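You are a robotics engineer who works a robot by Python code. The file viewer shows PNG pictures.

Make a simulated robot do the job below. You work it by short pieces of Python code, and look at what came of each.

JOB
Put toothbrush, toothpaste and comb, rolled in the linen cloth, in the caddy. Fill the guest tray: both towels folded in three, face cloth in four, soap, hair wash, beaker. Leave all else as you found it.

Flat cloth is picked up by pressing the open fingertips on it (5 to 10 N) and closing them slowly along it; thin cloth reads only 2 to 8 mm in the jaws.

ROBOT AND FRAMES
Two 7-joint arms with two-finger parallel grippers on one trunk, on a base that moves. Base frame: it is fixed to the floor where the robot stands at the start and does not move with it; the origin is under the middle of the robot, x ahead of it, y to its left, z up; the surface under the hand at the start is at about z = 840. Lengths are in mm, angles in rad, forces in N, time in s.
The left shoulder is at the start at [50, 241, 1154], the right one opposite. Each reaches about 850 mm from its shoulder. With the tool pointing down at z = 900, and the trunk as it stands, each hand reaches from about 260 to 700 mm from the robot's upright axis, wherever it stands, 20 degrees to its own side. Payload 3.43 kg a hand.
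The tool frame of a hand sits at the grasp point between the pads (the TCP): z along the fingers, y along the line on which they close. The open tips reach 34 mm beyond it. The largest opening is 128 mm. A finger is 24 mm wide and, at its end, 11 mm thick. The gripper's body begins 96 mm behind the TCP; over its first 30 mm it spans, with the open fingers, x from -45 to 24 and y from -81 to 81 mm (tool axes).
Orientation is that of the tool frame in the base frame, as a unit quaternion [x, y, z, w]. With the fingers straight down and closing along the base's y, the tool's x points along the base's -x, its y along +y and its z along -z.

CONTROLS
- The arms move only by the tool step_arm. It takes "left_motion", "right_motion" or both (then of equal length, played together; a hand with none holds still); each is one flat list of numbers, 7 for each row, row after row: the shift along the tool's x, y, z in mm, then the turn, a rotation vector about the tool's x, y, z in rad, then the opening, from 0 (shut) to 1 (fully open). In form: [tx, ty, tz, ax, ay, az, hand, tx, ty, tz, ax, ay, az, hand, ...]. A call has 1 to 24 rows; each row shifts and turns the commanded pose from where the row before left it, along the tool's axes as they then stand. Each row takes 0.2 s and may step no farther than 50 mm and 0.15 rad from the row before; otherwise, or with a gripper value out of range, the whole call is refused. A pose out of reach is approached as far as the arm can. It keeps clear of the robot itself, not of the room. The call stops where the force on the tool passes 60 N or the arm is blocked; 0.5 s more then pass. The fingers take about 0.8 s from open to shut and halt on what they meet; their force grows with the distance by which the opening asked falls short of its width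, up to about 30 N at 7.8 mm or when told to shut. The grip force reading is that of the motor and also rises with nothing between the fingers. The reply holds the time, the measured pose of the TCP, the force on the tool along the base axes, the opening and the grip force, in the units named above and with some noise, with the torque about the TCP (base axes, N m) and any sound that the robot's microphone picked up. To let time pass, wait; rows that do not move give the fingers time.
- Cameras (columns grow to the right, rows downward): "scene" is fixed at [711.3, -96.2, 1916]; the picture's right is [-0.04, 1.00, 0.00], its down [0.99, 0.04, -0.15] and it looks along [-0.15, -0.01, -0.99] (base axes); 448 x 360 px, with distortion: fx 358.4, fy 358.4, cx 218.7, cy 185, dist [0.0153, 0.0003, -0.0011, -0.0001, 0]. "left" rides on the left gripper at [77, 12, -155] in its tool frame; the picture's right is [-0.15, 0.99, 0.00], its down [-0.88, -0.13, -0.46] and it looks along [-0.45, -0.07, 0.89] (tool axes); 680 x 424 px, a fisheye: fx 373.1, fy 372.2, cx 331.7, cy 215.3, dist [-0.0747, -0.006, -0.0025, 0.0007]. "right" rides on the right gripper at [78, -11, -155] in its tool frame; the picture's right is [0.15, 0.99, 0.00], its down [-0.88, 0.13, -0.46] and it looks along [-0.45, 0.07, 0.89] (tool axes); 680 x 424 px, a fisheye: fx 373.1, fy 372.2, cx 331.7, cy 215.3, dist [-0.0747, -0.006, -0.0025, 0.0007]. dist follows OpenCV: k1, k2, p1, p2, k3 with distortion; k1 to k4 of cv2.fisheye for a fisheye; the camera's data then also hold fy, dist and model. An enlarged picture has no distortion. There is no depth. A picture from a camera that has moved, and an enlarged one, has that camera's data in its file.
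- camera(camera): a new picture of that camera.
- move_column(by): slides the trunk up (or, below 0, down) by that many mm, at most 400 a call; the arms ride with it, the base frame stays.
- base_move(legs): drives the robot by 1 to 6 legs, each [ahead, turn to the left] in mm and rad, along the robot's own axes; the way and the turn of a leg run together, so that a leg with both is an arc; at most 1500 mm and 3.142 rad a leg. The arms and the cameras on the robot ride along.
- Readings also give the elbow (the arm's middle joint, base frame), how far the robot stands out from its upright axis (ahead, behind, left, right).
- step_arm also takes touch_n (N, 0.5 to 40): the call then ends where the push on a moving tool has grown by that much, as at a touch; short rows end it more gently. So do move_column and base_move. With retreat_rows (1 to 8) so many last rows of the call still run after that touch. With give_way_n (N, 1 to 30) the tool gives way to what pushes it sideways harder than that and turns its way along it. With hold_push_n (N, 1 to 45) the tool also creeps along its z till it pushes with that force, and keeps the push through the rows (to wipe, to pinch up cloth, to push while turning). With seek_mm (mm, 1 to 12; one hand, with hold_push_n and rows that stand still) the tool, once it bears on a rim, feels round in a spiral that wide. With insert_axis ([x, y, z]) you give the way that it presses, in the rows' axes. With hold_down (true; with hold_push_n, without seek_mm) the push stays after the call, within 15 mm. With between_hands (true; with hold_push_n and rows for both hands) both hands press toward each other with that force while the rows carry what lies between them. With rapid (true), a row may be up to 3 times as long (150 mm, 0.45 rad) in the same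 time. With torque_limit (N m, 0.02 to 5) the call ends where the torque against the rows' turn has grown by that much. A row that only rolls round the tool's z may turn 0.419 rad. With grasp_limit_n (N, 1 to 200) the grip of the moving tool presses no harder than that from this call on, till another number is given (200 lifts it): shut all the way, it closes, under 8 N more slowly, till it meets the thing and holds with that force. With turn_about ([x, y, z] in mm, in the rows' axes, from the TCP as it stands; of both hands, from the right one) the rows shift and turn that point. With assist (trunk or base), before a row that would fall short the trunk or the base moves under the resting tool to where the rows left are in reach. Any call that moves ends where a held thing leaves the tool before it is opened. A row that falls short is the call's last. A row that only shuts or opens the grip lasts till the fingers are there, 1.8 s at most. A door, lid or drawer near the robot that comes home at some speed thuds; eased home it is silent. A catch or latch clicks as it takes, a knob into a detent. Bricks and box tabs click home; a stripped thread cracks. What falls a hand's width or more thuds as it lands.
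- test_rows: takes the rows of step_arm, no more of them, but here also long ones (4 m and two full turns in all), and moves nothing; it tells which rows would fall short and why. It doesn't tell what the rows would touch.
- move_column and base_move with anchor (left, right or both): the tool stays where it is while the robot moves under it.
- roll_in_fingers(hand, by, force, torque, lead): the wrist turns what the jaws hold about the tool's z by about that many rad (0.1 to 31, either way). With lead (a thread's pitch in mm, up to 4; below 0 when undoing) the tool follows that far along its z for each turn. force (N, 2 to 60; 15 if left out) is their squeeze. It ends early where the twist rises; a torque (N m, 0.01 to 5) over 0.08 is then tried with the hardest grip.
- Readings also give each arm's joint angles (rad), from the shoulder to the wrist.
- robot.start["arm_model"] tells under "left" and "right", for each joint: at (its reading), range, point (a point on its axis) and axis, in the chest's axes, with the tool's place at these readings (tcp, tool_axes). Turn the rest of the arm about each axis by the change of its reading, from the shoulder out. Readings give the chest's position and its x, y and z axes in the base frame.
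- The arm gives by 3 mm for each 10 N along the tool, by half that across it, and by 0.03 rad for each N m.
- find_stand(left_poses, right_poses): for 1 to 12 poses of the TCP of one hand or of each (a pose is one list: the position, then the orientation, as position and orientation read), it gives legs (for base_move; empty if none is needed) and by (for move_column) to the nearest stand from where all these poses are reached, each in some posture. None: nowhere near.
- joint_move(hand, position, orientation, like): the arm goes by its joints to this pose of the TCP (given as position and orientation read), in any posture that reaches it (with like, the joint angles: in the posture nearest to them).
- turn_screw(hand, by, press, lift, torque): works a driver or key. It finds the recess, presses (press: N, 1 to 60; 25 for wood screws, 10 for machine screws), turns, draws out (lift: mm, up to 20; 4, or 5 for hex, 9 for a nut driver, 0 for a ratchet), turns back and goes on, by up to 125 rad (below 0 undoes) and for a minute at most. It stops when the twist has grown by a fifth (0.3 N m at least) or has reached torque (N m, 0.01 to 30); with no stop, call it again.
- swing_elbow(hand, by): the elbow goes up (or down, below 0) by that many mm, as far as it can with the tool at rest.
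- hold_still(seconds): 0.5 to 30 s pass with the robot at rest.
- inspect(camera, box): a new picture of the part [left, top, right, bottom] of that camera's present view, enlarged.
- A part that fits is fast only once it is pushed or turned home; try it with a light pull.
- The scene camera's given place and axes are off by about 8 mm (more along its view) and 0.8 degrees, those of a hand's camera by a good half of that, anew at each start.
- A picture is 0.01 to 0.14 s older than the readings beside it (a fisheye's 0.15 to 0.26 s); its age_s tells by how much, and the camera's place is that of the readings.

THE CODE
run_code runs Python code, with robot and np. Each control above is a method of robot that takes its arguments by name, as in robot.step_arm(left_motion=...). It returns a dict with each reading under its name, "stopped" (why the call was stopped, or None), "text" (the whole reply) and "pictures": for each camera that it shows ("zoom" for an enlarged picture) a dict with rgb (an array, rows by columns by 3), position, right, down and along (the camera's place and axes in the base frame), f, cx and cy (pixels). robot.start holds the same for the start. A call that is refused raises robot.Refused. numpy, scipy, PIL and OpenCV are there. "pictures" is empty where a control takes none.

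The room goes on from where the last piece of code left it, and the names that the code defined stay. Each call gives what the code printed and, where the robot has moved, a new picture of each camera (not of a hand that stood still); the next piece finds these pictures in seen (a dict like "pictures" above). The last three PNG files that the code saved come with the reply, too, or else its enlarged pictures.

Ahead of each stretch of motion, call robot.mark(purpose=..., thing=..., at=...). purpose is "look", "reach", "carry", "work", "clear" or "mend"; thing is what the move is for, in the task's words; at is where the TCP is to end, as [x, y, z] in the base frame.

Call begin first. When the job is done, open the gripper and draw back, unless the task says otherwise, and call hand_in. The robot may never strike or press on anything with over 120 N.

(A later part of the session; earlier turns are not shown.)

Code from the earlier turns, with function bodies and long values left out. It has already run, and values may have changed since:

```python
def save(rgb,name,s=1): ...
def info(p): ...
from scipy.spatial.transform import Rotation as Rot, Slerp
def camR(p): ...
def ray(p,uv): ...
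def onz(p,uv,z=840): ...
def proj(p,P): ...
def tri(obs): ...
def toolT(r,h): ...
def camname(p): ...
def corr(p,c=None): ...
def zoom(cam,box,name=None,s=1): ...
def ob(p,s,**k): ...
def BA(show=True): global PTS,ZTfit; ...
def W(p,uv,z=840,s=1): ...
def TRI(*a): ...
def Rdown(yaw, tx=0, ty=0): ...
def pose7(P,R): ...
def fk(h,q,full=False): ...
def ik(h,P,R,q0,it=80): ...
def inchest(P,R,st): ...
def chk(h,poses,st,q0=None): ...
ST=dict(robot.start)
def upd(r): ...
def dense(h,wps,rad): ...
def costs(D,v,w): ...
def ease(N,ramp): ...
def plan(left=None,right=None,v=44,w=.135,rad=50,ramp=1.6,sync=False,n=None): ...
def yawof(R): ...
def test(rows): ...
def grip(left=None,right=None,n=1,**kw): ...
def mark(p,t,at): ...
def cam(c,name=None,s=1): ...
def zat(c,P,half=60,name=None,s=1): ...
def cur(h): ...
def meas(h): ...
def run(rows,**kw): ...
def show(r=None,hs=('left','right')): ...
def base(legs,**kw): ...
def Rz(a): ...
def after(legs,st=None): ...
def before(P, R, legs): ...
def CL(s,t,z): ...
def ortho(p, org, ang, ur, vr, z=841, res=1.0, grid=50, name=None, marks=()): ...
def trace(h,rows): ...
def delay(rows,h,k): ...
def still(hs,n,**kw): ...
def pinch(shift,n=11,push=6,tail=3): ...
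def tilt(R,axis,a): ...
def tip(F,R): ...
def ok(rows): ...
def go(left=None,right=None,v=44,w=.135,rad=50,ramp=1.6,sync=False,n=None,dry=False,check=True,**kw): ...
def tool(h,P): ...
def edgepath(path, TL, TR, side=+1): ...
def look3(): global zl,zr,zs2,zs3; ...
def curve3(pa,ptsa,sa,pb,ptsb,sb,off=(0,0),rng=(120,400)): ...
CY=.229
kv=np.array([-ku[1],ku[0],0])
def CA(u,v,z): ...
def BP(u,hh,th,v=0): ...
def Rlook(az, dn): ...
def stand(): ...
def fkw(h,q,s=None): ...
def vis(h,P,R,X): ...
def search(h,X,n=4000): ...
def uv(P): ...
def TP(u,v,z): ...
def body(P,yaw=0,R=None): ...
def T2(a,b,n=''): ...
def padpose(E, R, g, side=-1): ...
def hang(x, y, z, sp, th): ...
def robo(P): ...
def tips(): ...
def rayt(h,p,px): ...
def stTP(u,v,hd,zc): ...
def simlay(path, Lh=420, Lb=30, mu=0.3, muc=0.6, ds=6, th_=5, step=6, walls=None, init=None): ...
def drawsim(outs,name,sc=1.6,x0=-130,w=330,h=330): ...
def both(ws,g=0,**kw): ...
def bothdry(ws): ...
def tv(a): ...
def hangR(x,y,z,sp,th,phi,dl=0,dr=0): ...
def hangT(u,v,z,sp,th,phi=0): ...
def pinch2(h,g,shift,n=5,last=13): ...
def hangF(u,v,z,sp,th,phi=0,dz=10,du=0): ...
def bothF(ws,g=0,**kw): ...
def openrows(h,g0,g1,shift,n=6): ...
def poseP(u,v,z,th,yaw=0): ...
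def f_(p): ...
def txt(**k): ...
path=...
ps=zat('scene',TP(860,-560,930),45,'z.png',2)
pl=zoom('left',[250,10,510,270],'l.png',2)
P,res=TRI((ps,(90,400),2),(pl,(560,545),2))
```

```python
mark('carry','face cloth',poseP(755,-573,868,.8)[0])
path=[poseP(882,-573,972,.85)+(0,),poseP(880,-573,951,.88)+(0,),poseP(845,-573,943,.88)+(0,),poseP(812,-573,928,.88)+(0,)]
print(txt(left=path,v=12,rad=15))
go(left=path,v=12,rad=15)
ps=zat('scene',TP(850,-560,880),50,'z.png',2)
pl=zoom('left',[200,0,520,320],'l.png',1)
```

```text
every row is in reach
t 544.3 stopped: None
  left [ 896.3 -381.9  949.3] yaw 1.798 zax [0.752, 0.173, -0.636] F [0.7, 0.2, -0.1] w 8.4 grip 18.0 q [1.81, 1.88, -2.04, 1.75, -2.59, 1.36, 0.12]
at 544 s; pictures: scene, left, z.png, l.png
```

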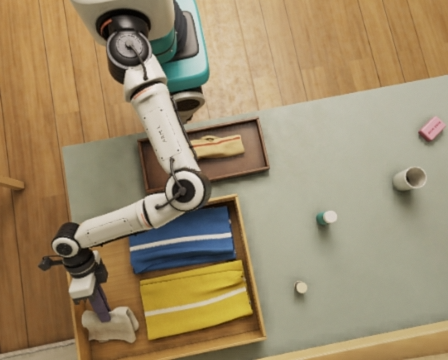

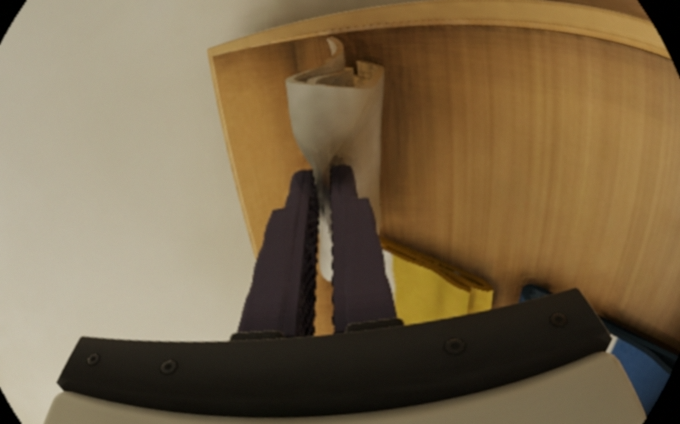

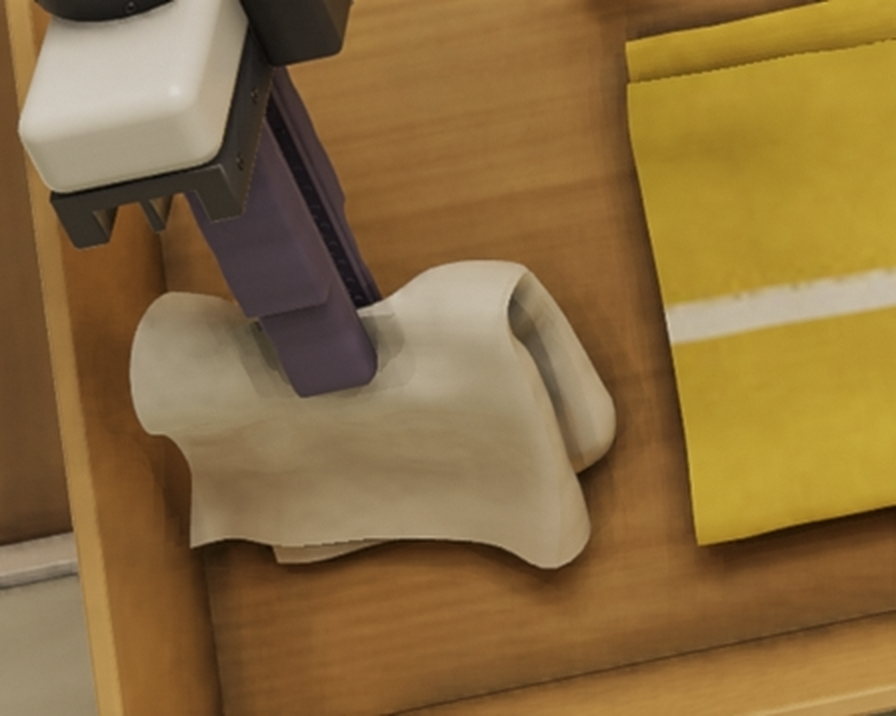

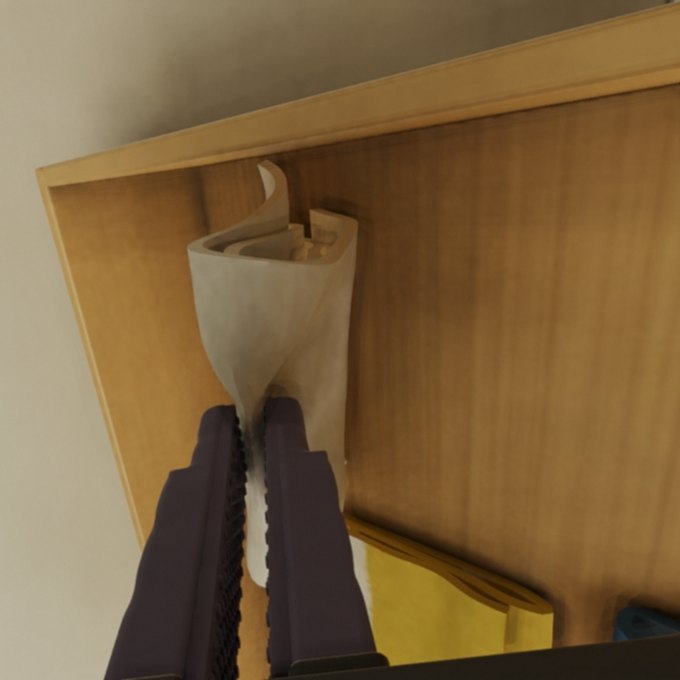

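```python
mark('carry','face cloth',poseP(775,-573,867,.85)[0])
path=[poseP(795,-572,905,.88)+(0,),poseP(781,-572,882,.86)+(0,),poseP(775,-572,867,.85)+(0,)]
print(txt(left=path,v=12,rad=15))
go(left=path,v=12,rad=15)
ps=zat('scene',TP(830,-560,860),50,'z.png',2)
pl=zoom('left',[200,0,520,320],'l.png',1)
```

```text
every row is in reach
t 546.5 stopped: None
  left [ 859.3 -386.9  890. ] yaw 1.795 zax [0.732, 0.174, -0.659] F [-0.3, 0.1, -1.0] w 8.4 grip 18.3 q [1.6, 1.8, -2.08, 1.8, -2.59, 1.3, 0.37]
at 546 s; pictures: scene, left, z.png, l.png
```

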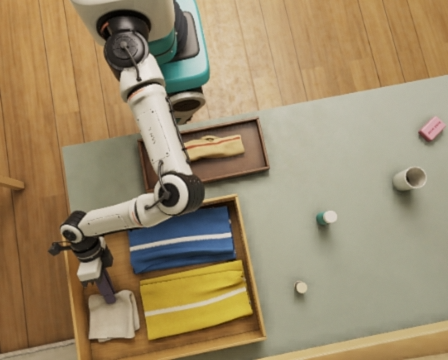

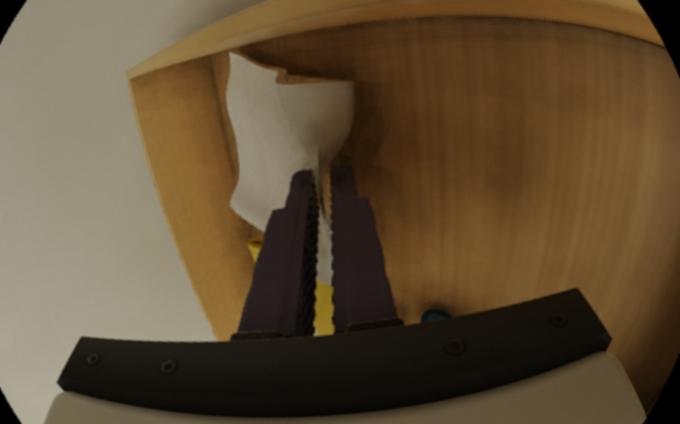

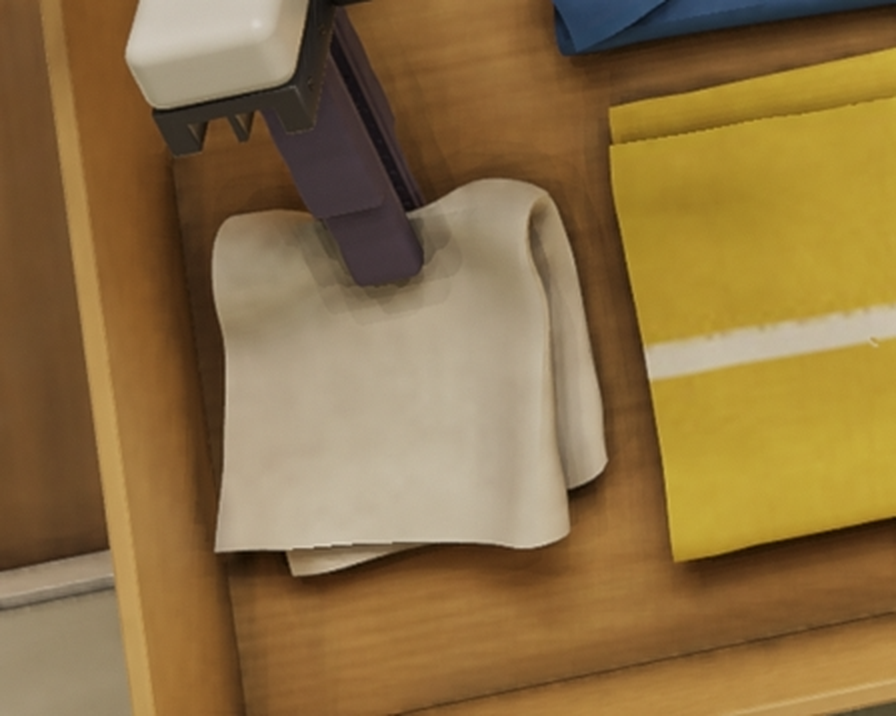

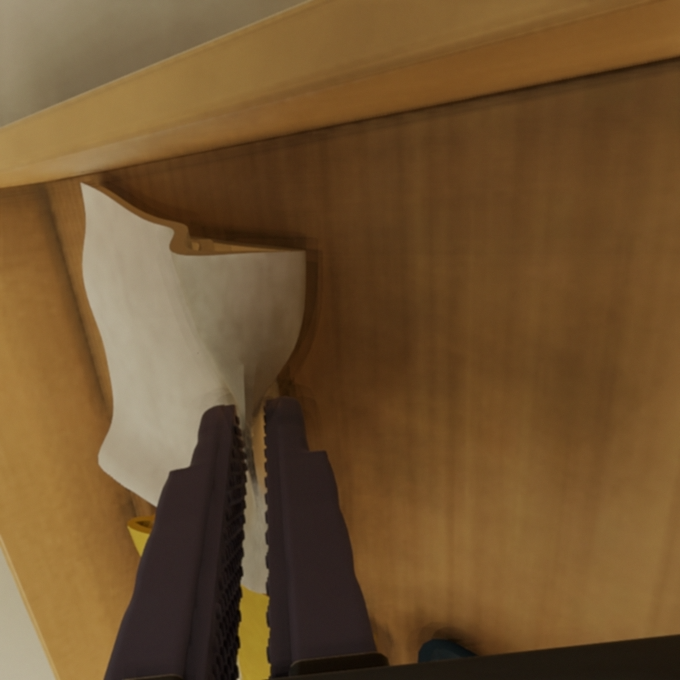

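```python
pso=zoom('scene',[408,108,448,148],'so.png',2)
pbe=zoom('scene',[384,156,434,200],'be.png',2)
phw=zoom('scene',[308,200,348,236],'hw.png',2)
print(pso['rgb'].shape,pbe['rgb'].shape,phw['rgb'].shape)
```

```text
(358, 448, 3) (358, 448, 3) (358, 448, 3)
at 546 s; pictures: so.png, be.png, hw.png
```

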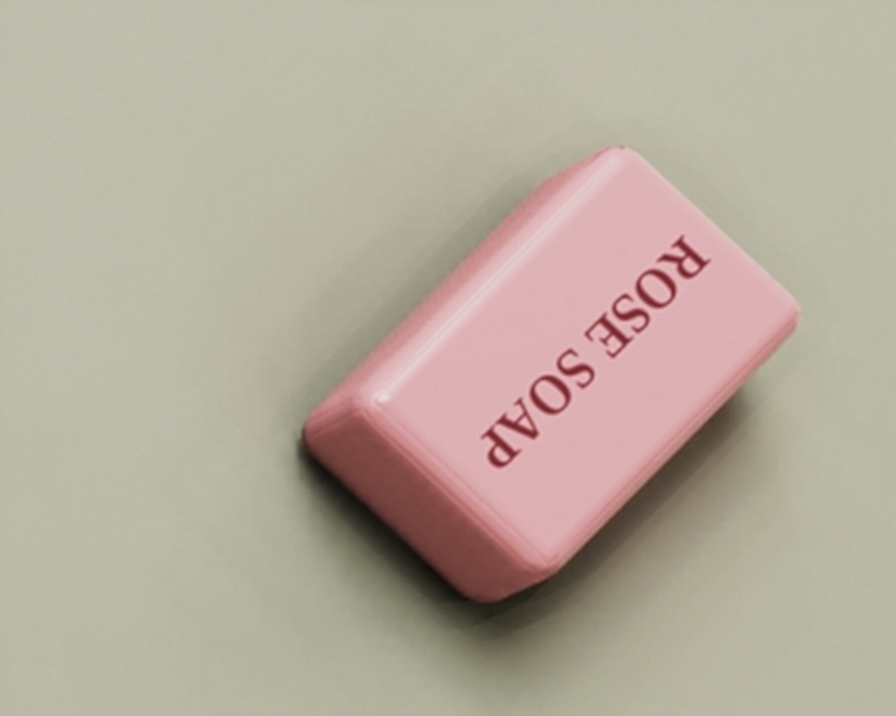

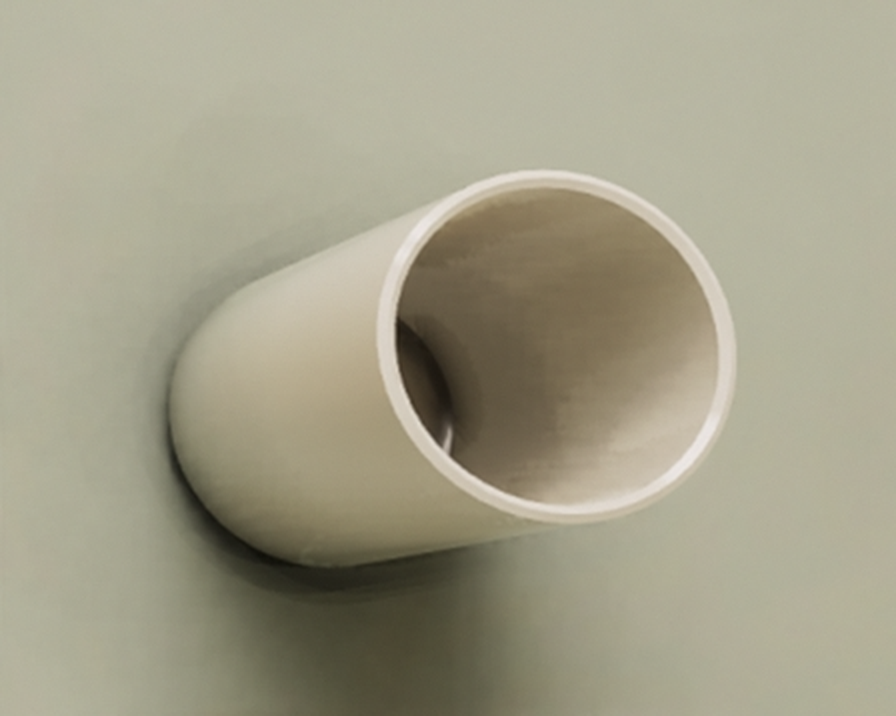

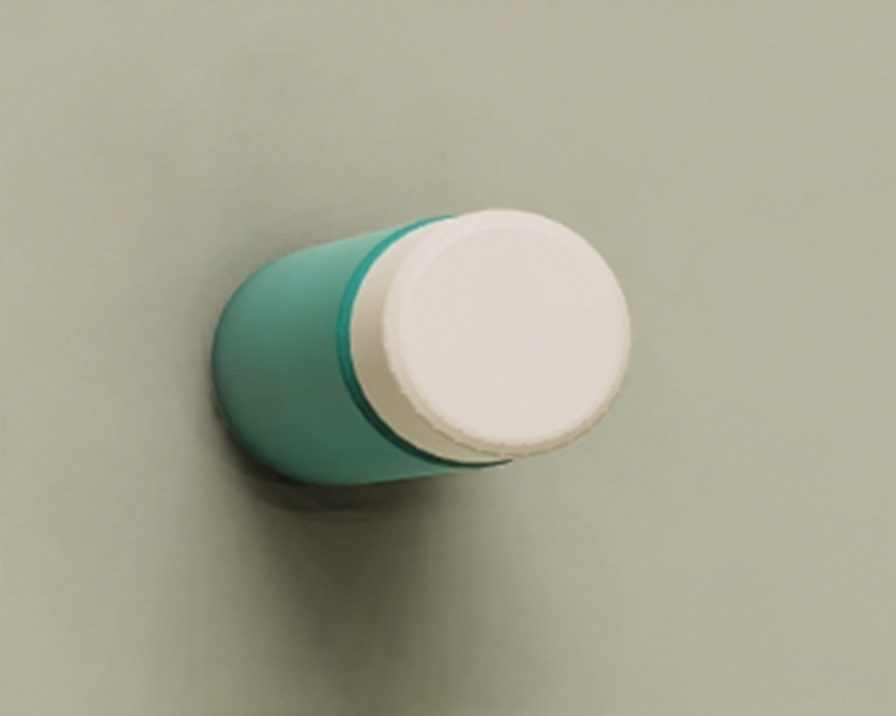

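```python
def circ(P):
    A=np.c_[2*P[:,0],2*P[:,1],np.ones(len(P))]; s=np.linalg.lstsq(A,(P[:,:2]**2).sum(1),rcond=None)[0]
    return np.round([s[0],s[1],np.sqrt(s[2]+s[0]**2+s[1]**2)],1)
print('beaker base',circ(uv(W(pbe,[(225,302),(180,360),(170,410),(185,470),(240,535),(320,566)],841,2))))
for z in (915,925,935): print('beaker top',z,circ(uv(W(pbe,[(545,169),(736,360),(575,523),(377,330),(430,212),(680,232),(690,478),(432,465)],z,2))))
print('hw base',circ(uv(W(phw,[(275,260),(228,300),(212,360),(228,425),(275,470),(335,485)],841,2))))
for z in (915,925,935): print('hw top',z,circ(uv(W(phw,[(500,209),(630,335),(515,448),(385,325),(420,240),(595,245),(595,418),(422,415)],z,2))))
print('soap base',np.round(uv(W(pso,[(298,437),(487,610),(552,172)],842,2)),1))
for z in (862,866,870): print('soap top',z,np.round(uv(W(pso,[(358,398),(548,578),(808,314),(620,140)],z,2)),1).tolist())
```

```text
beaker base [612.  335.7  27.6]
beaker top 915 [611.8 339.9  31.4]
beaker top 925 [612.4 334.   31.1]
beaker top 935 [612.9 328.1  30.8]
hw base [673.2  73.   17.8]
hw top 915 [672.8  76.8  17.2]
hw top 925 [672.8  73.5  17. ]
hw top 935 [672.8  70.2  16.9]
soap base [[472.4 428.  842. ]
 [508.7 451.6 842. ]
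 [434.8 485.2 842. ]]
soap top 862 [[471.4, 427.4, 862.0], [508.3, 450.3, 862.0], [472.2, 507.5, 862.0], [436.0, 484.7, 862.0]]
soap top 866 [[472.2, 424.8, 866.0], [509.0, 447.7, 866.0], [472.9, 504.7, 866.0], [436.9, 481.9, 866.0]]
soap top 870 [[472.9, 422.2, 870.0], [509.6, 445.0, 870.0], [473.7, 501.8, 870.0], [437.8, 479.1, 870.0]]
at 546 s; pictures: none, as the robot has not moved
```

```python
def PV(u,v,z,a,th=0,dirn=0):
    R=Rdown(CY+a)
    if th: R=Rot.from_rotvec(th*tv(dirn-np.pi/2)).as_matrix()@R
    return tip(TP(u,v,z),R)
print(uv(PV(0,0,0,0,.3,0)[1][:,2]))
def sh(pose,d): return (pose[0]-d*kv,)+tuple(pose[1:])
q0=ST['left_joint angles']
for d in (300,450,600,750,900):
    print('reverse',d)
    path=[poseP(745,-572,885,.85)+(24,),PV(690,-540,1000,1.57,.45)+(50,),PV(660,(-540+467-d)/2,1000,1.85,.15)+(60,),PV(472,467-d,990,2.134)+(70,),PV(472,467-d,845,2.134)+(70,)]
    print('  ',txt(left=path,rad=60)[:200])
    chk('left',[x[:2] for x in path],stTP(13.4,-305.7,-1.574,1195),q0)
```

```text
[[ 0.3  0.  -1. ]]
reverse 300
   left hand would fall short: row 5, 6, 7, 8, 9, 10, 11, 12, 13 (row 5: joint 2, 6 at its end (1 is at the shoulder); short by 5.0 mm and 0.0 rad; another posture of the arm reaches the last pose; with 
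   left [ 831. -394.  907.] err 0 0.00 [1.61, 1.83, -2.04, 1.92, -2.59, 1.4, 0.39]
   left [ 780. -373. 1031.] err 0 0.00 [1.79, 2.0, -1.54, 1.97, -2.03, 1.77, -0.13]
   left [ 680.  -33. 1034.] err 68 0.10 [1.77, 2.53, -1.23, 1.47, -1.85, 1.97, -0.87]
   left [ 422.  270. 1024.] err 152 0.14 [1.44, 2.53, -0.18, 0.07, -2.82, 1.84, -2.01]
   left [422. 270. 879.] err 175 0.17 [1.7, 2.53, -0.25, 0.07, -2.82, 1.62, -1.97]
reverse 450
   left hand would fall short: row 10, 11, 12, 13, 14, 15, 16, 17, 18, 19, 20, 21 (row 10: joint 2, 6 at its end (1 is at the shoulder); short by 12.0 mm and 0.017 rad; another posture of the arm reaches
   left [ 831. -394.  907.] err 0 0.00 [1.61, 1.83, -2.04, 1.92, -2.59, 1.4, 0.39]
   left [ 780. -373. 1031.] err 0 0.00 [1.79, 2.0, -1.54, 1.97, -2.03, 1.77, -0.13]
   left [ 697. -106. 1034.] err 42 0.04 [1.79, 2.53, -1.24, 1.75, -1.78, 1.97, -0.56]
   left [ 456.  124. 1024.] err 125 0.30 [1.45, 2.53, -1.28, 0.07, -1.8, 1.97, -1.98]
   left [456. 124. 879.] err 127 0.29 [1.79, 2.53, -1.26, 0.07, -2.01, 1.7, -1.98]
reverse 600
   left hand would fall short: row 10, 11, 12, 13, 14, 15, 16, 17, 18 (row 10: joint 2, 6 at its end (1 is at the shoulder); short by 16.0 mm and 0.017 rad; another posture of the arm reaches the last po
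   left [ 831. -394.  907.] err 0 0.00 [1.61, 1.83, -2.04, 1.92, -2.59, 1.4, 0.39]
   left [ 780. -373. 1031.] err 0 0.00 [1.79, 2.0, -1.54, 1.97, -2.03, 1.77, -0.13]
   left [ 714. -179. 1034.] err 0 0.00 [1.85, 2.52, -1.32, 1.96, -1.77, 1.95, -0.37]
   left [ 490.  -22. 1024.] err 236 0.12 [1.66, 2.53, -1.33, 1.69, -1.57, 1.97, -0.22]
   left [490. -22. 879.] err 6 0.01 [0.5, 2.53, -2.53, 2.17, 0.54, 0.24, -2.27]
reverse 750
   left hand would fall short: row 11, 12, 13, 14, 15, 16, 17 (row 11: joint 2, 6 at its end (1 is at the shoulder); short by 32.0 mm and 0.052 rad; another posture of the arm reaches the last pose; with
   left [ 831. -394.  907.] err 0 0.00 [1.61, 1.83, -2.04, 1.92, -2.59, 1.4, 0.39]
   left [ 780. -373. 1031.] err 0 0.00 [1.79, 2.0, -1.54, 1.97, -2.03, 1.77, -0.13]
   left [ 731. -252. 1034.] err 0 0.00 [1.87, 2.32, -1.4, 1.95, -1.77, 1.95, -0.18]
   left [ 524. -168. 1024.] err 85 0.16 [1.63, 2.53, -1.28, 2.44, -1.34, 1.97, 0.51]
   left [ 524. -168.  879.] err 0 0.00 [0.42, 2.53, -2.03, 2.45, -1.82, 0.13, 0.44]
reverse 900
   every row is in reach
   left [ 831. -394.  907.] err 0 0.00 [1.61, 1.83, -2.04, 1.92, -2.59, 1.4, 0.39]
   left [ 780. -373. 1031.] err 0 0.00 [1.79, 2.0, -1.54, 1.97, -2.03, 1.77, -0.13]
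   left [ 748. -325. 1034.] err 0 0.00 [1.87, 2.11, -1.47, 1.87, -1.77, 1.92, -0.03]
   left [ 558. -315. 1024.] err 0 0.00 [1.85, 2.37, -1.38, 2.47, -1.39, 1.96, 0.69]
   left [ 558. -315.  879.] err 0 0.00 [1.85, 2.49, -2.02, 2.45, -1.92, 1.57, 0.58]
at 546 s; pictures: scene
```

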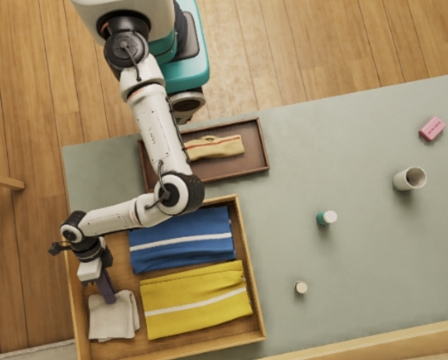

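```python
path=[poseP(752,-572,874,.85)+(24,),poseP(715,-570,915,.75)+(30,),PV(650,-560,1000,1.7,.35)+(55,),PV(472,-533,985,2.134)+(72,)]
print(txt(left=path,rad=40))
mark('clear','face cloth',poseP(715,-570,915,.75)[0])
grip(left=22)
go(left=path[:2],v=20,rad=15)
ps=zat('scene',TP(830,-560,860),50,'z.png',2)
```

```text
every row is in reach
t 547.2 stopped: None
  left [ 859.8 -388.1  889.5] yaw 1.802 zax [0.732, 0.17, -0.659] F [0.9, 0.7, -0.3] w 22.5 grip 0.3 q [1.6, 1.8, -2.08, 1.8, -2.59, 1.3, 0.38]
t 548.7 stopped: None
  left [ 803.3 -398.3  941.2] yaw 1.800 zax [0.663, 0.156, -0.732] F [0.1, 0.0, -0.2] w 29.2 grip 0.0 q [1.64, 1.89, -1.88, 2.02, -2.44, 1.52, 0.26]
at 549 s; pictures: scene, left, z.png
```

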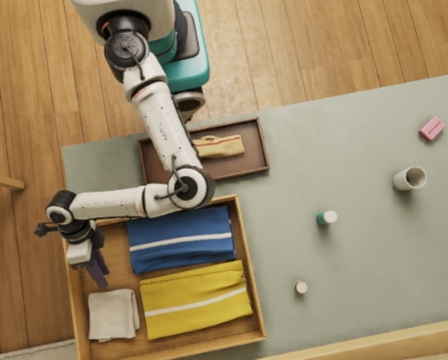

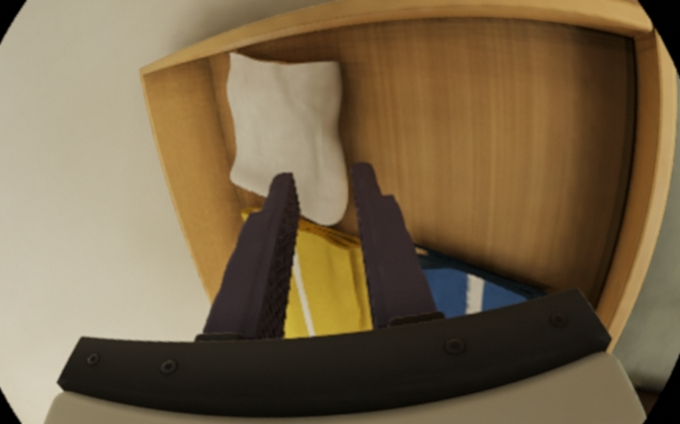

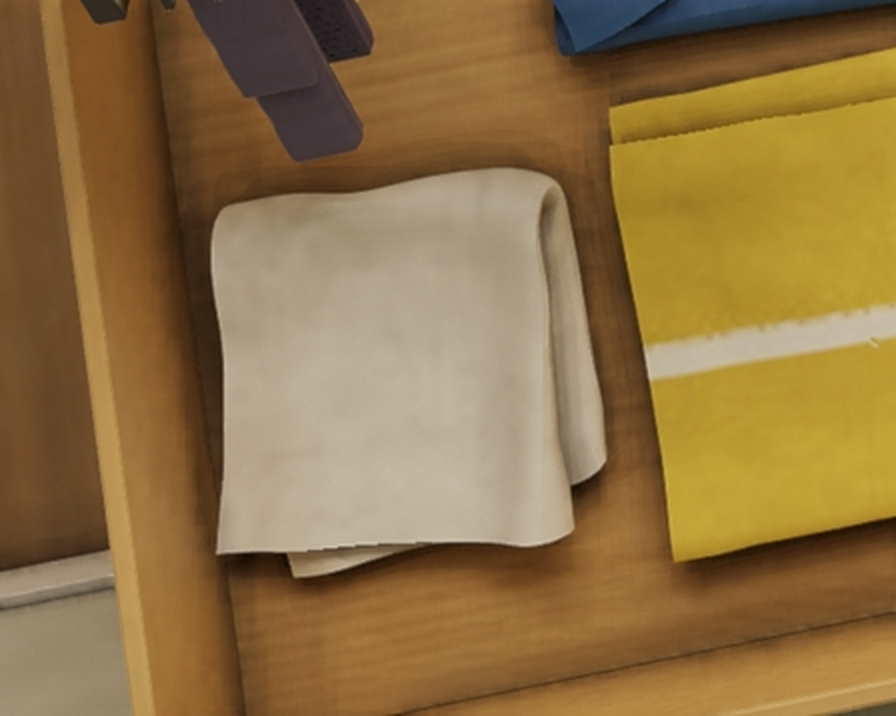

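```python
print('cloth',np.round(uv(W(ps,[(213,210),(545,170),(606,470),(218,553),(292,577),(573,535)],858,2))[:,:2]).tolist())
SO=(472,467)
mark('reach','soap',PV(*SO,845,2.134)[0])
go(left=path[2:],v=44,rad=60)
print('plan',uv(np.r_[after([[-1000,0]])[:2],0]))
base([[-1000,0]])
print([np.round(uv(t),1) for t in tips()])
```

```text
cloth [[751.0, -638.0], [761.0, -516.0], [870.0, -511.0], [871.0, -654.0], [884.0, -629.0], [890.0, -526.0]]
t 550.9 stopped: None
  left [ 580.2 -412.8 1020. ] yaw 2.360 zax [-0.003, -0.001, -1.0] F [-0.4, 0.2, -0.3] w 71.0 grip 0.0 q [1.62, 2.0, -1.37, 2.3, -1.42, 1.76, 0.88]
plan [[ 16.7 693.8   0. ]]
t 556.2 stopped: None
  left [ 350.3  571.  1020.7] yaw 2.375 zax [-0.003, -0.003, -1.0] F [0.1, -1.0, -0.1] w 71.0 grip 0.0 q [1.62, 2.0, -1.37, 2.3, -1.42, 1.76, 0.88]
  right [-353.1  260.1 1079.1] yaw -2.603 zax [0.009, -0.004, -1.0] F [-0.7, -0.6, 0.4] w 24.6 grip 0.0 q [2.02, 1.21, -1.67, 2.11, -1.26, 1.76, -0.94]
  base [-148.2, 680.1, -1.328] chest [-149.4, 681.1, 1196.3] out [428.0, 280.0, 590.0, 588.0]
[array([[470.6, 476.5, 986.7]]), array([[-284.6,  333.3, 1045.1]])]
at 556 s; pictures: scene, right, left
```

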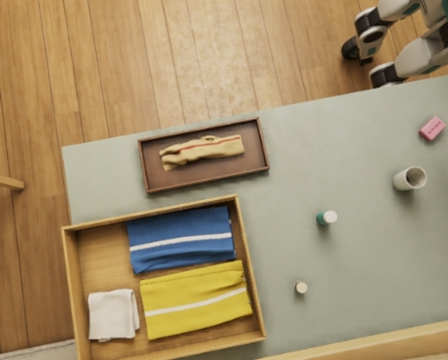

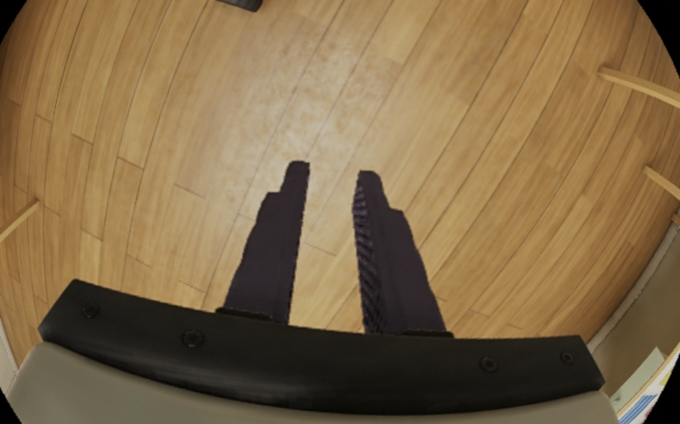

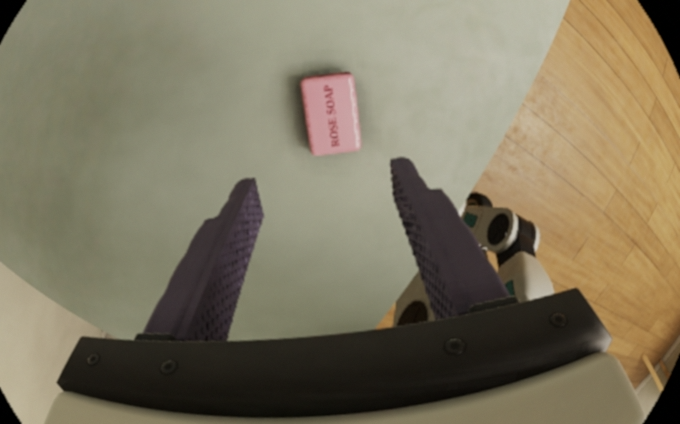

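```python
pl=zoom('left',[275,58,387,170],'l.png',1)
```

```text
at 556 s; pictures: l.png
```

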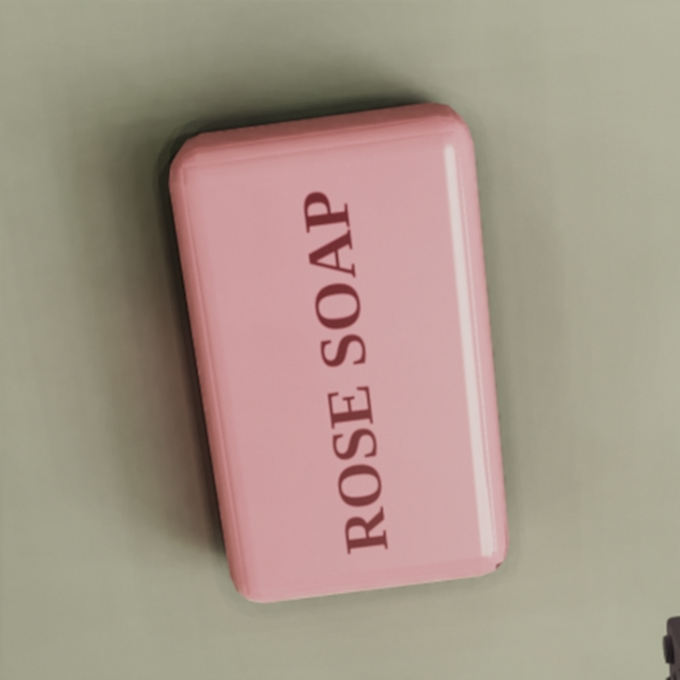

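```python
P,res=TRI((pl,(347,553),1),(pso,(710,262),2)); print(uv(P),res)
P,res=TRI((pl,(388,549),1),(pso,(683,236),2)); print(uv(P),res)
C=uv(W(pl,[(168,165),(472,122),(510,570),(236,606)],860)); print(np.round(C,1),C.mean(0))
d=(C[3]-C[0]+C[2]-C[1])/2; print(np.arctan2(d[1],d[0]),np.linalg.norm(d),np.linalg.norm(C[1]-C[0]))
```

```text
[[461.7 483.3 876.6]] [1.2, 1.2]
[[456.4 480.  876.8]] [1.2, 1.2]
[[506.5 445.8 860. ]
 [468.9 421.9 860. ]
 [433.4 479.1 860. ]
 [470.8 502.9 860. ]] [469.9 462.5 860. ]
2.1280965238078986 67.33396005450264 44.59289125948588
at 556 s; pictures: none, as the robot has not moved
```

```python
SO=(470,463.5)
mark('reach','soap',PV(*SO,845,2.128)[0])
go(left=[PV(*SO,890,2.128)+(66,),PV(*SO,845,2.128)+(64,)],v=30,rad=30)
grip(left=0,grasp_limit_n=18)
print(uv(tips()[0]))
```

```text
t 557.9 stopped: None
  left [352.5 561.4 877.1] yaw 2.356 zax [-0.001, 0.003, -1.0] F [1.0, -0.5, 1.2] w 64.9 grip 0.0 q [1.42, 1.92, -1.76, 2.26, -1.74, 1.28, 0.9]
t 559.5 stopped: None
  left [350.9 559.1 878.6] yaw 2.356 zax [-0.001, 0.003, -1.0] F [0.9, 0.1, 0.5] w 44.5 grip 17.2 q [1.42, 1.92, -1.76, 2.26, -1.74, 1.29, 0.9]
[[468.6 464.9 844.6]]
at 560 s; pictures: scene, left
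```

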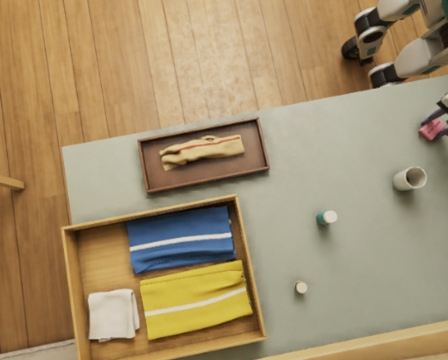

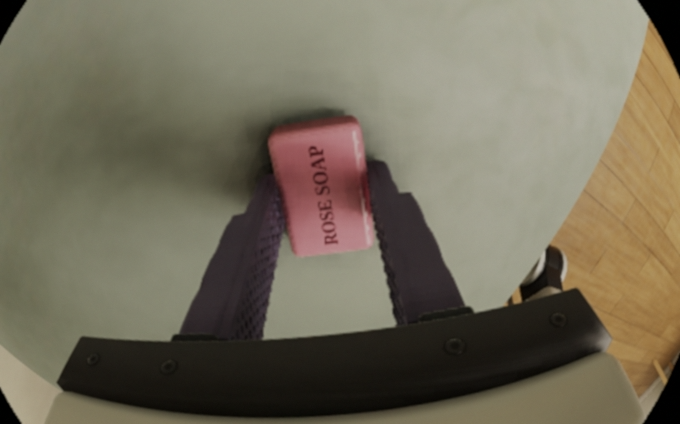

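```python
def back(pose,legs):
    # the pose now that becomes `pose` after the drive
    x,y,t=ST['robot x, y, heading']; X,Y,T=after(legs); Q=Rz(t-T)
    return (Q@(pose[0]-[X,Y,0])+[x,y,0],Q@pose[1])+tuple(pose[2:])
def stand():
    x,y,t=ST['robot x, y, heading']; a=uv([x,y,0])[0]; return a[0],a[1],t-CY
def legto(u,v):
    u0,v0,h=stand(); d=np.array([u-u0,v-v0]); a=np.arctan2(d[1],d[0])-h; a=(a+np.pi/2)%np.pi-np.pi/2
    L=d@[np.cos(h+a),np.sin(h+a)]; return [[float(L),float(2*a)]]
print(stand())
legs=legto(13,-170); print(legs)
SP=(705,-549)
path=[PV(*SO,965,2.1)+(0,),back(PV(*SP,985,np.pi/2)+(0,),legs)]
print(txt(left=path+[back(PV(*SP,850,np.pi/2)+(0,),legs)],rad=60))
mark('carry','soap',PV(*SP,852,np.pi/2)[0])
go(left=path,v=44,rad=60)
base(legs)
print(stand(),uv(tips()[0]))
```

```text
(np.float64(10.024883707601905), np.float64(696.3020549349607), -1.5570000000000002)
[[866.3071635981598, -0.02072413797415651]]
every row is in reach
t 562.2 stopped: None
  left [ 619.2  484.  1021.5] yaw 1.820 zax [0.002, -0.004, -1.0] F [-0.5, -0.4, -1.4] w 44.4 grip 17.6 q [1.59, 1.4, -1.36, 0.94, -1.7, 1.75, -0.47]
t 566.9 stopped: None
  left [ 820.4 -377.3 1020.9] yaw 1.809 zax [0.002, -0.004, -1.0] F [-0.2, -0.7, -0.3] w 44.4 grip 17.1 q [1.59, 1.4, -1.36, 0.94, -1.7, 1.75, -0.47]
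  right [-156.4 -586.8 1079.5] yaw -2.616 zax [0.007, -0.002, -1.0] F [1.1, -0.6, 0.2] w 24.6 grip 0.0 q [2.04, 1.21, -1.69, 2.11, -1.26, 1.75, -0.95]
  base [57.1, -172.1, -1.338] chest [55.6, -171.0, 1197.9] out [475.0, 280.0, 762.0, 588.0]
(np.float64(16.541996646768688), np.float64(-180.5690514649127), -1.5670000000000002) [[ 713.4 -553.8  986.9]]
at 567 s; pictures: scene, right, left
```

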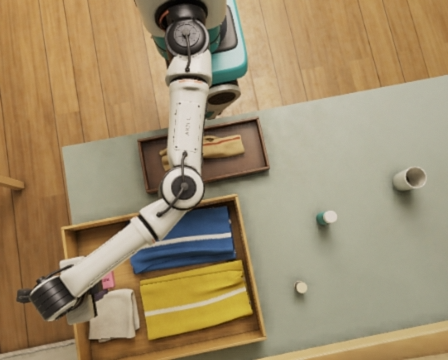

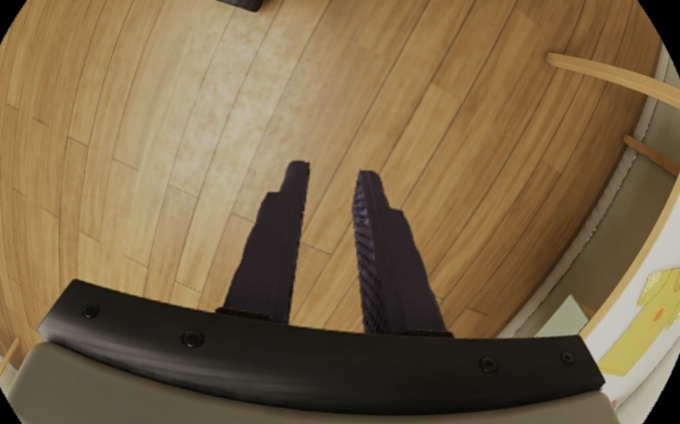

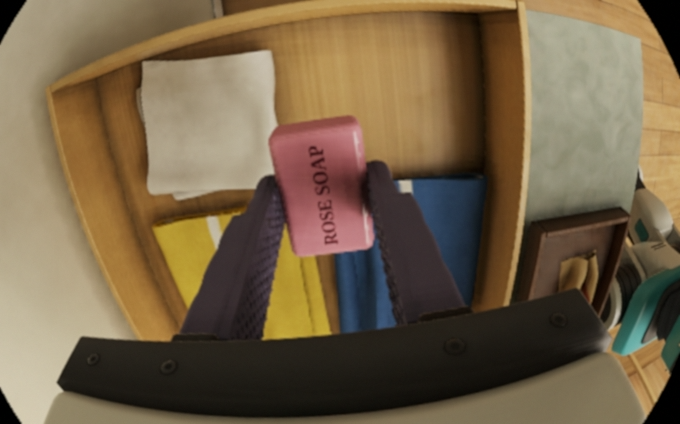

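```python
pl=cam('left')
ortho(pl,(0,0),CY,(520,960),(-700,-440),z=849,res=.5,grid=20,name='o.png');
```

```text
at 567 s; pictures: o.png
```

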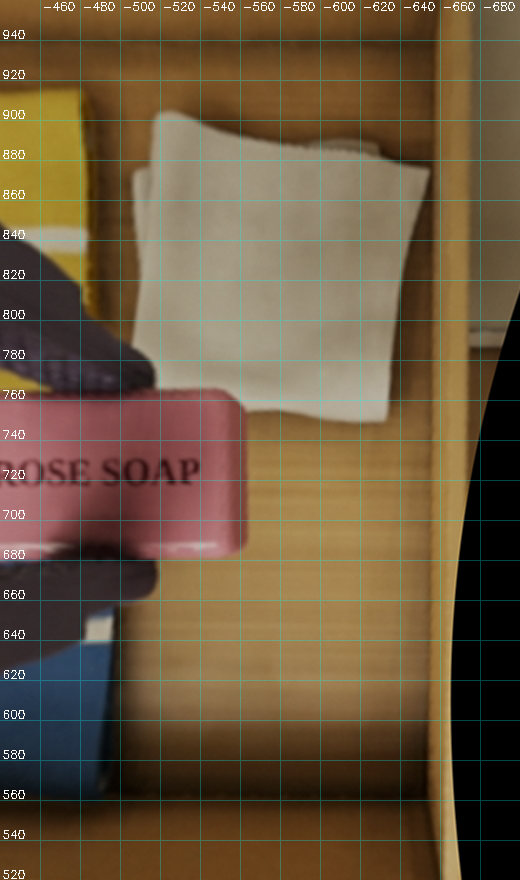

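```python
SP=(701,-549)
mark('carry','soap',PV(*SP,852,np.pi/2)[0])
go(left=[PV(*SP,900,np.pi/2)+(0,),PV(*SP,859,np.pi/2)+(0,)],v=32,rad=30)
go(left=[PV(*SP,848,np.pi/2)+(0,)],v=2.5,ramp=0,touch_n=2)
print(uv(tips()[0]))
```

```text
t 568.5 stopped: None
  left [ 806.5 -377.7  892.9] yaw 1.799 zax [0.004, -0.001, -1.0] F [-0.5, 1.0, -0.4] w 44.4 grip 17.7 q [1.28, 1.44, -1.47, 1.02, -1.51, 1.38, -0.42]
t 570.0 stopped: stopped in row 5 (left hand): the force on the tool changed by as much as was asked; the commanded pose now lies on the row's line, as far along as the tool got
  left [ 807.2 -375.1  885. ] yaw 1.799 zax [0.004, -0.001, -1.0] F [0.7, 0.2, 0.3] w 44.4 grip 17.5 q [1.26, 1.44, -1.48, 1.02, -1.5, 1.36, -0.42]
[[ 701.1 -548.6  851. ]]
at 570 s; pictures: scene, left
```

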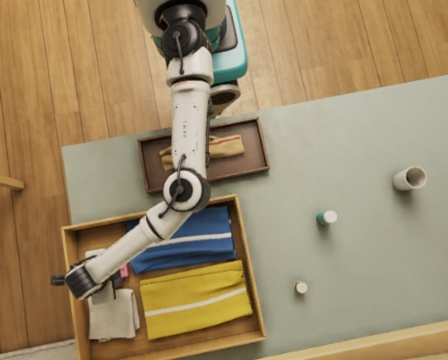

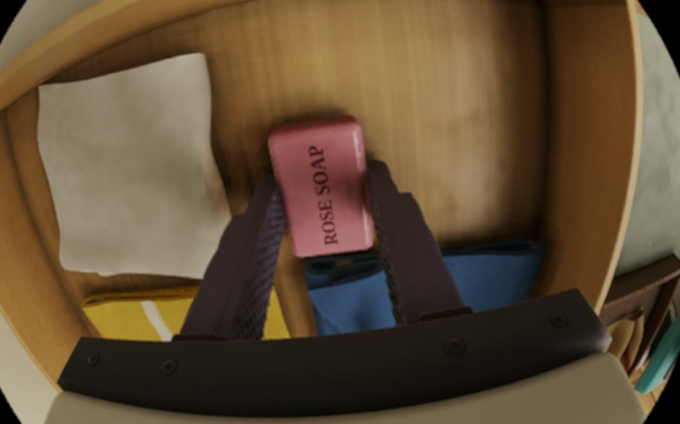

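```python
HW=(673,72)
legs=legto(15,235); print(legs)
path=[PV(*SP,965,np.pi/2)+(56,),back(PV(*HW,985,np.pi/2)+(60,),legs)]
t=txt(left=path+[back(PV(*HW,884,np.pi/2)+(60,),legs)],rad=60); print(t); assert t.startswith('every')
mark('clear','soap',path[0][0])
grip(left=56)
mark('reach','hair wash',PV(*HW,884,np.pi/2)[0])
go(left=path,v=44,rad=60)
base(legs)
print(stand(),uv(tips()[0]))
pl=zat('left',TP(*HW,890),60,'l.png')
```

```text
[[-415.88688829410364, -3.632664226849158e-05]]
every row is in reach
t 570.9 stopped: None
  left [ 806.6 -374.6  885. ] yaw 1.799 zax [0.004, 0.002, -1.0] F [-0.2, 0.2, -0.1] w 56.6 grip 0.1 q [1.26, 1.44, -1.48, 1.02, -1.5, 1.36, -0.42]
t 573.1 stopped: None
  left [ 733.3 -181.1 1018.8] yaw 1.799 zax [0.001, 0.002, -1.0] F [-0.3, -0.4, 0.2] w 60.4 grip 0.1 q [1.49, 2.13, -1.37, 1.68, -1.52, 1.7, -0.44]
t 576.0 stopped: None
  left [ 639.9  223.  1017.8] yaw 1.802 zax [0.0, -0.0, -1.0] F [0.3, -1.0, -0.2] w 60.4 grip 0.1 q [1.49, 2.12, -1.37, 1.68, -1.52, 1.71, -0.44]
  right [-248.8 -186.6 1080.3] yaw -2.611 zax [0.007, -0.004, -1.0] F [0.0, 0.3, -0.1] w 24.6 grip 0.1 q [2.04, 1.21, -1.69, 2.11, -1.26, 1.75, -0.95]
  base [-37.0, 235.2, -1.338] chest [-37.6, 231.6, 1197.5] out [427.0, 280.0, 724.0, 588.0]
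(np.float64(17.357206658047232), np.float64(237.4589804093116), -1.5670000000000002) [[673.8  71.9 983.8]]
at 576 s; pictures: scene, right, left, l.png
```

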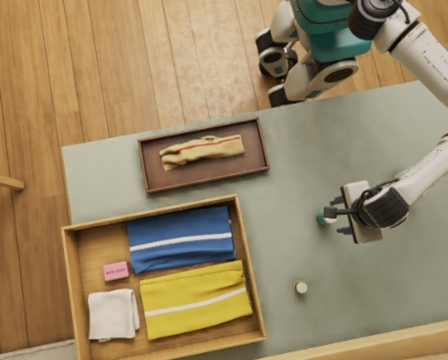

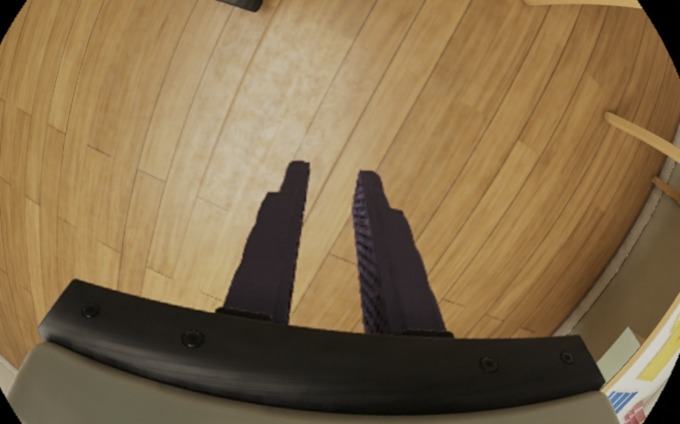

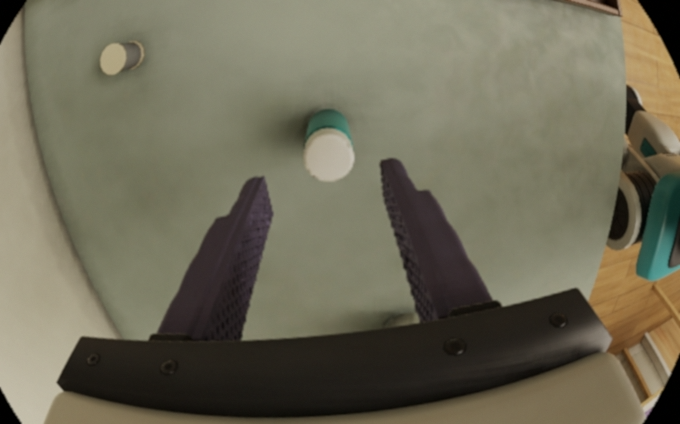

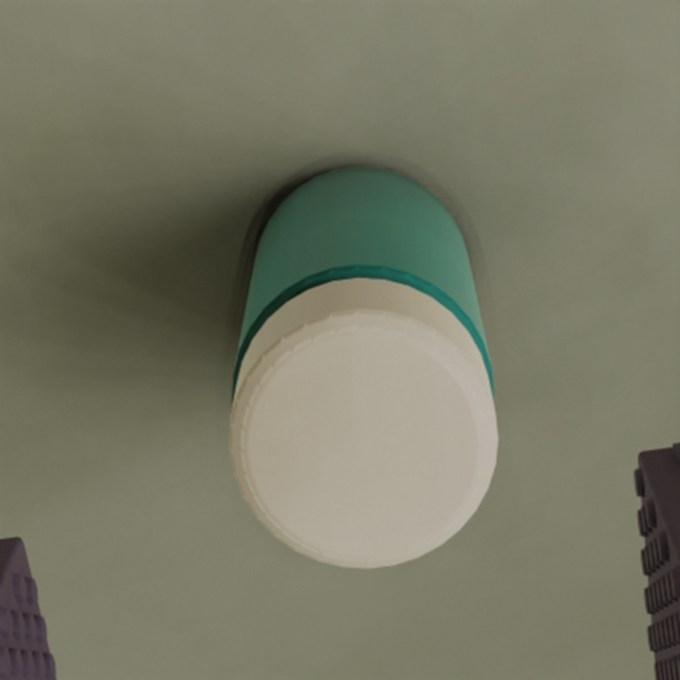

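```python
print('base',circ(uv(W(pl,[(258,245),(285,197),(320,174),(360,167),(410,178),(445,205),(466,245)],841))))
for z in (918,924,930): print('top',z,circ(uv(W(pl,[(365,309),(498,440),(365,569),(229,440),(268,347),(460,347),(462,528),(270,532)],z))))
```

```text
base [670.4  72.   18.1]
top 918 [670.7  75.4  18. ]
top 924 [670.5  73.4  17.5]
top 930 [670.2  71.4  17.1]
at 576 s; pictures: none, as the robot has not moved
```

```python
HW=(670.5,72)
mark('reach','hair wash',PV(*HW,878,np.pi/2)[0])
go(left=[PV(*HW,935,np.pi/2)+(58,),PV(*HW,878,np.pi/2)+(54,)],v=30,rad=30)
grip(left=0,grasp_limit_n=15)
print(uv(tips()[0]))
```

```text
t 577.8 stopped: None
  left [638.8 221.2 911.3] yaw 1.802 zax [-0.005, 0.004, -1.0] F [1.3, 0.3, -0.2] w 59.5 grip 0.0 q [1.52, 2.12, -1.72, 1.69, -1.57, 1.39, -0.43]
t 579.0 stopped: None
  left [638.7 221.  911.5] yaw 1.802 zax [-0.005, 0.007, -1.0] F [0.1, 0.3, 0.9] w 34.8 grip 13.8 q [1.52, 2.12, -1.72, 1.7, -1.57, 1.39, -0.42]
[[672.1  70.5 877.5]]
at 579 s; pictures: scene, left
```

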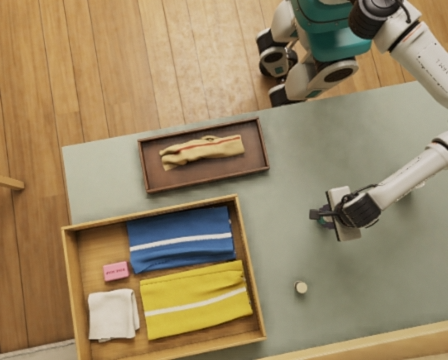

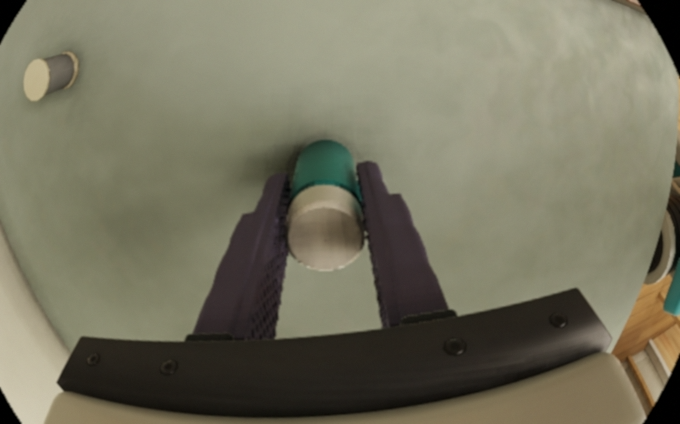

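```python
HP=(701,-618)
legs=legto(15,-240); print(legs)
path=[PV(*HW,985,np.pi/2)+(0,),back(PV(*HP,1008,np.pi/2)+(0,),legs)]
t=txt(left=path+[back(PV(*HP,884,np.pi/2)+(0,),legs)],rad=60); print(t); assert t.startswith('every')
mark('carry','hair wash',PV(*HP,885,np.pi/2)[0])
go(left=path,v=44,rad=60)
base(legs)
print(stand(),uv(tips()[0]))
pl=cam('left')
ortho(pl,(0,0),CY,(520,960),(-700,-440),z=849,res=.5,grid=20,name='o.png');
```

```text
[[477.77952022236053, -0.017337431274202064]]
every row is in reach
t 581.2 stopped: None
  left [ 720.6   35.7 1042.1] yaw 1.820 zax [-0.002, 0.004, -1.0] F [0.3, -0.4, -0.8] w 35.1 grip 13.7 q [1.5, 1.42, -1.15, 0.98, -1.78, 1.85, -0.45]
t 584.4 stopped: None
  left [ 823.3 -445.4 1041.2] yaw 1.801 zax [-0.001, -0.004, -1.0] F [0.6, 0.1, -0.3] w 35.1 grip 13.3 q [1.49, 1.43, -1.15, 1.0, -1.77, 1.84, -0.45]
  right [-146.5 -654.  1078.9] yaw -2.630 zax [0.006, -0.0, -1.0] F [0.0, 0.0, -0.3] w 24.6 grip 0.0 q [2.06, 1.21, -1.71, 2.11, -1.26, 1.75, -0.95]
  base [70.6, -242.0, -1.353] chest [69.1, -239.2, 1196.2] out [465.0, 280.0, 757.0, 588.0]
(np.float64(13.822002445520175), np.float64(-251.70878460712495), -1.582) [[ 700.6 -620.8 1007.2]]
at 584 s; pictures: scene, right, left, o.png
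```

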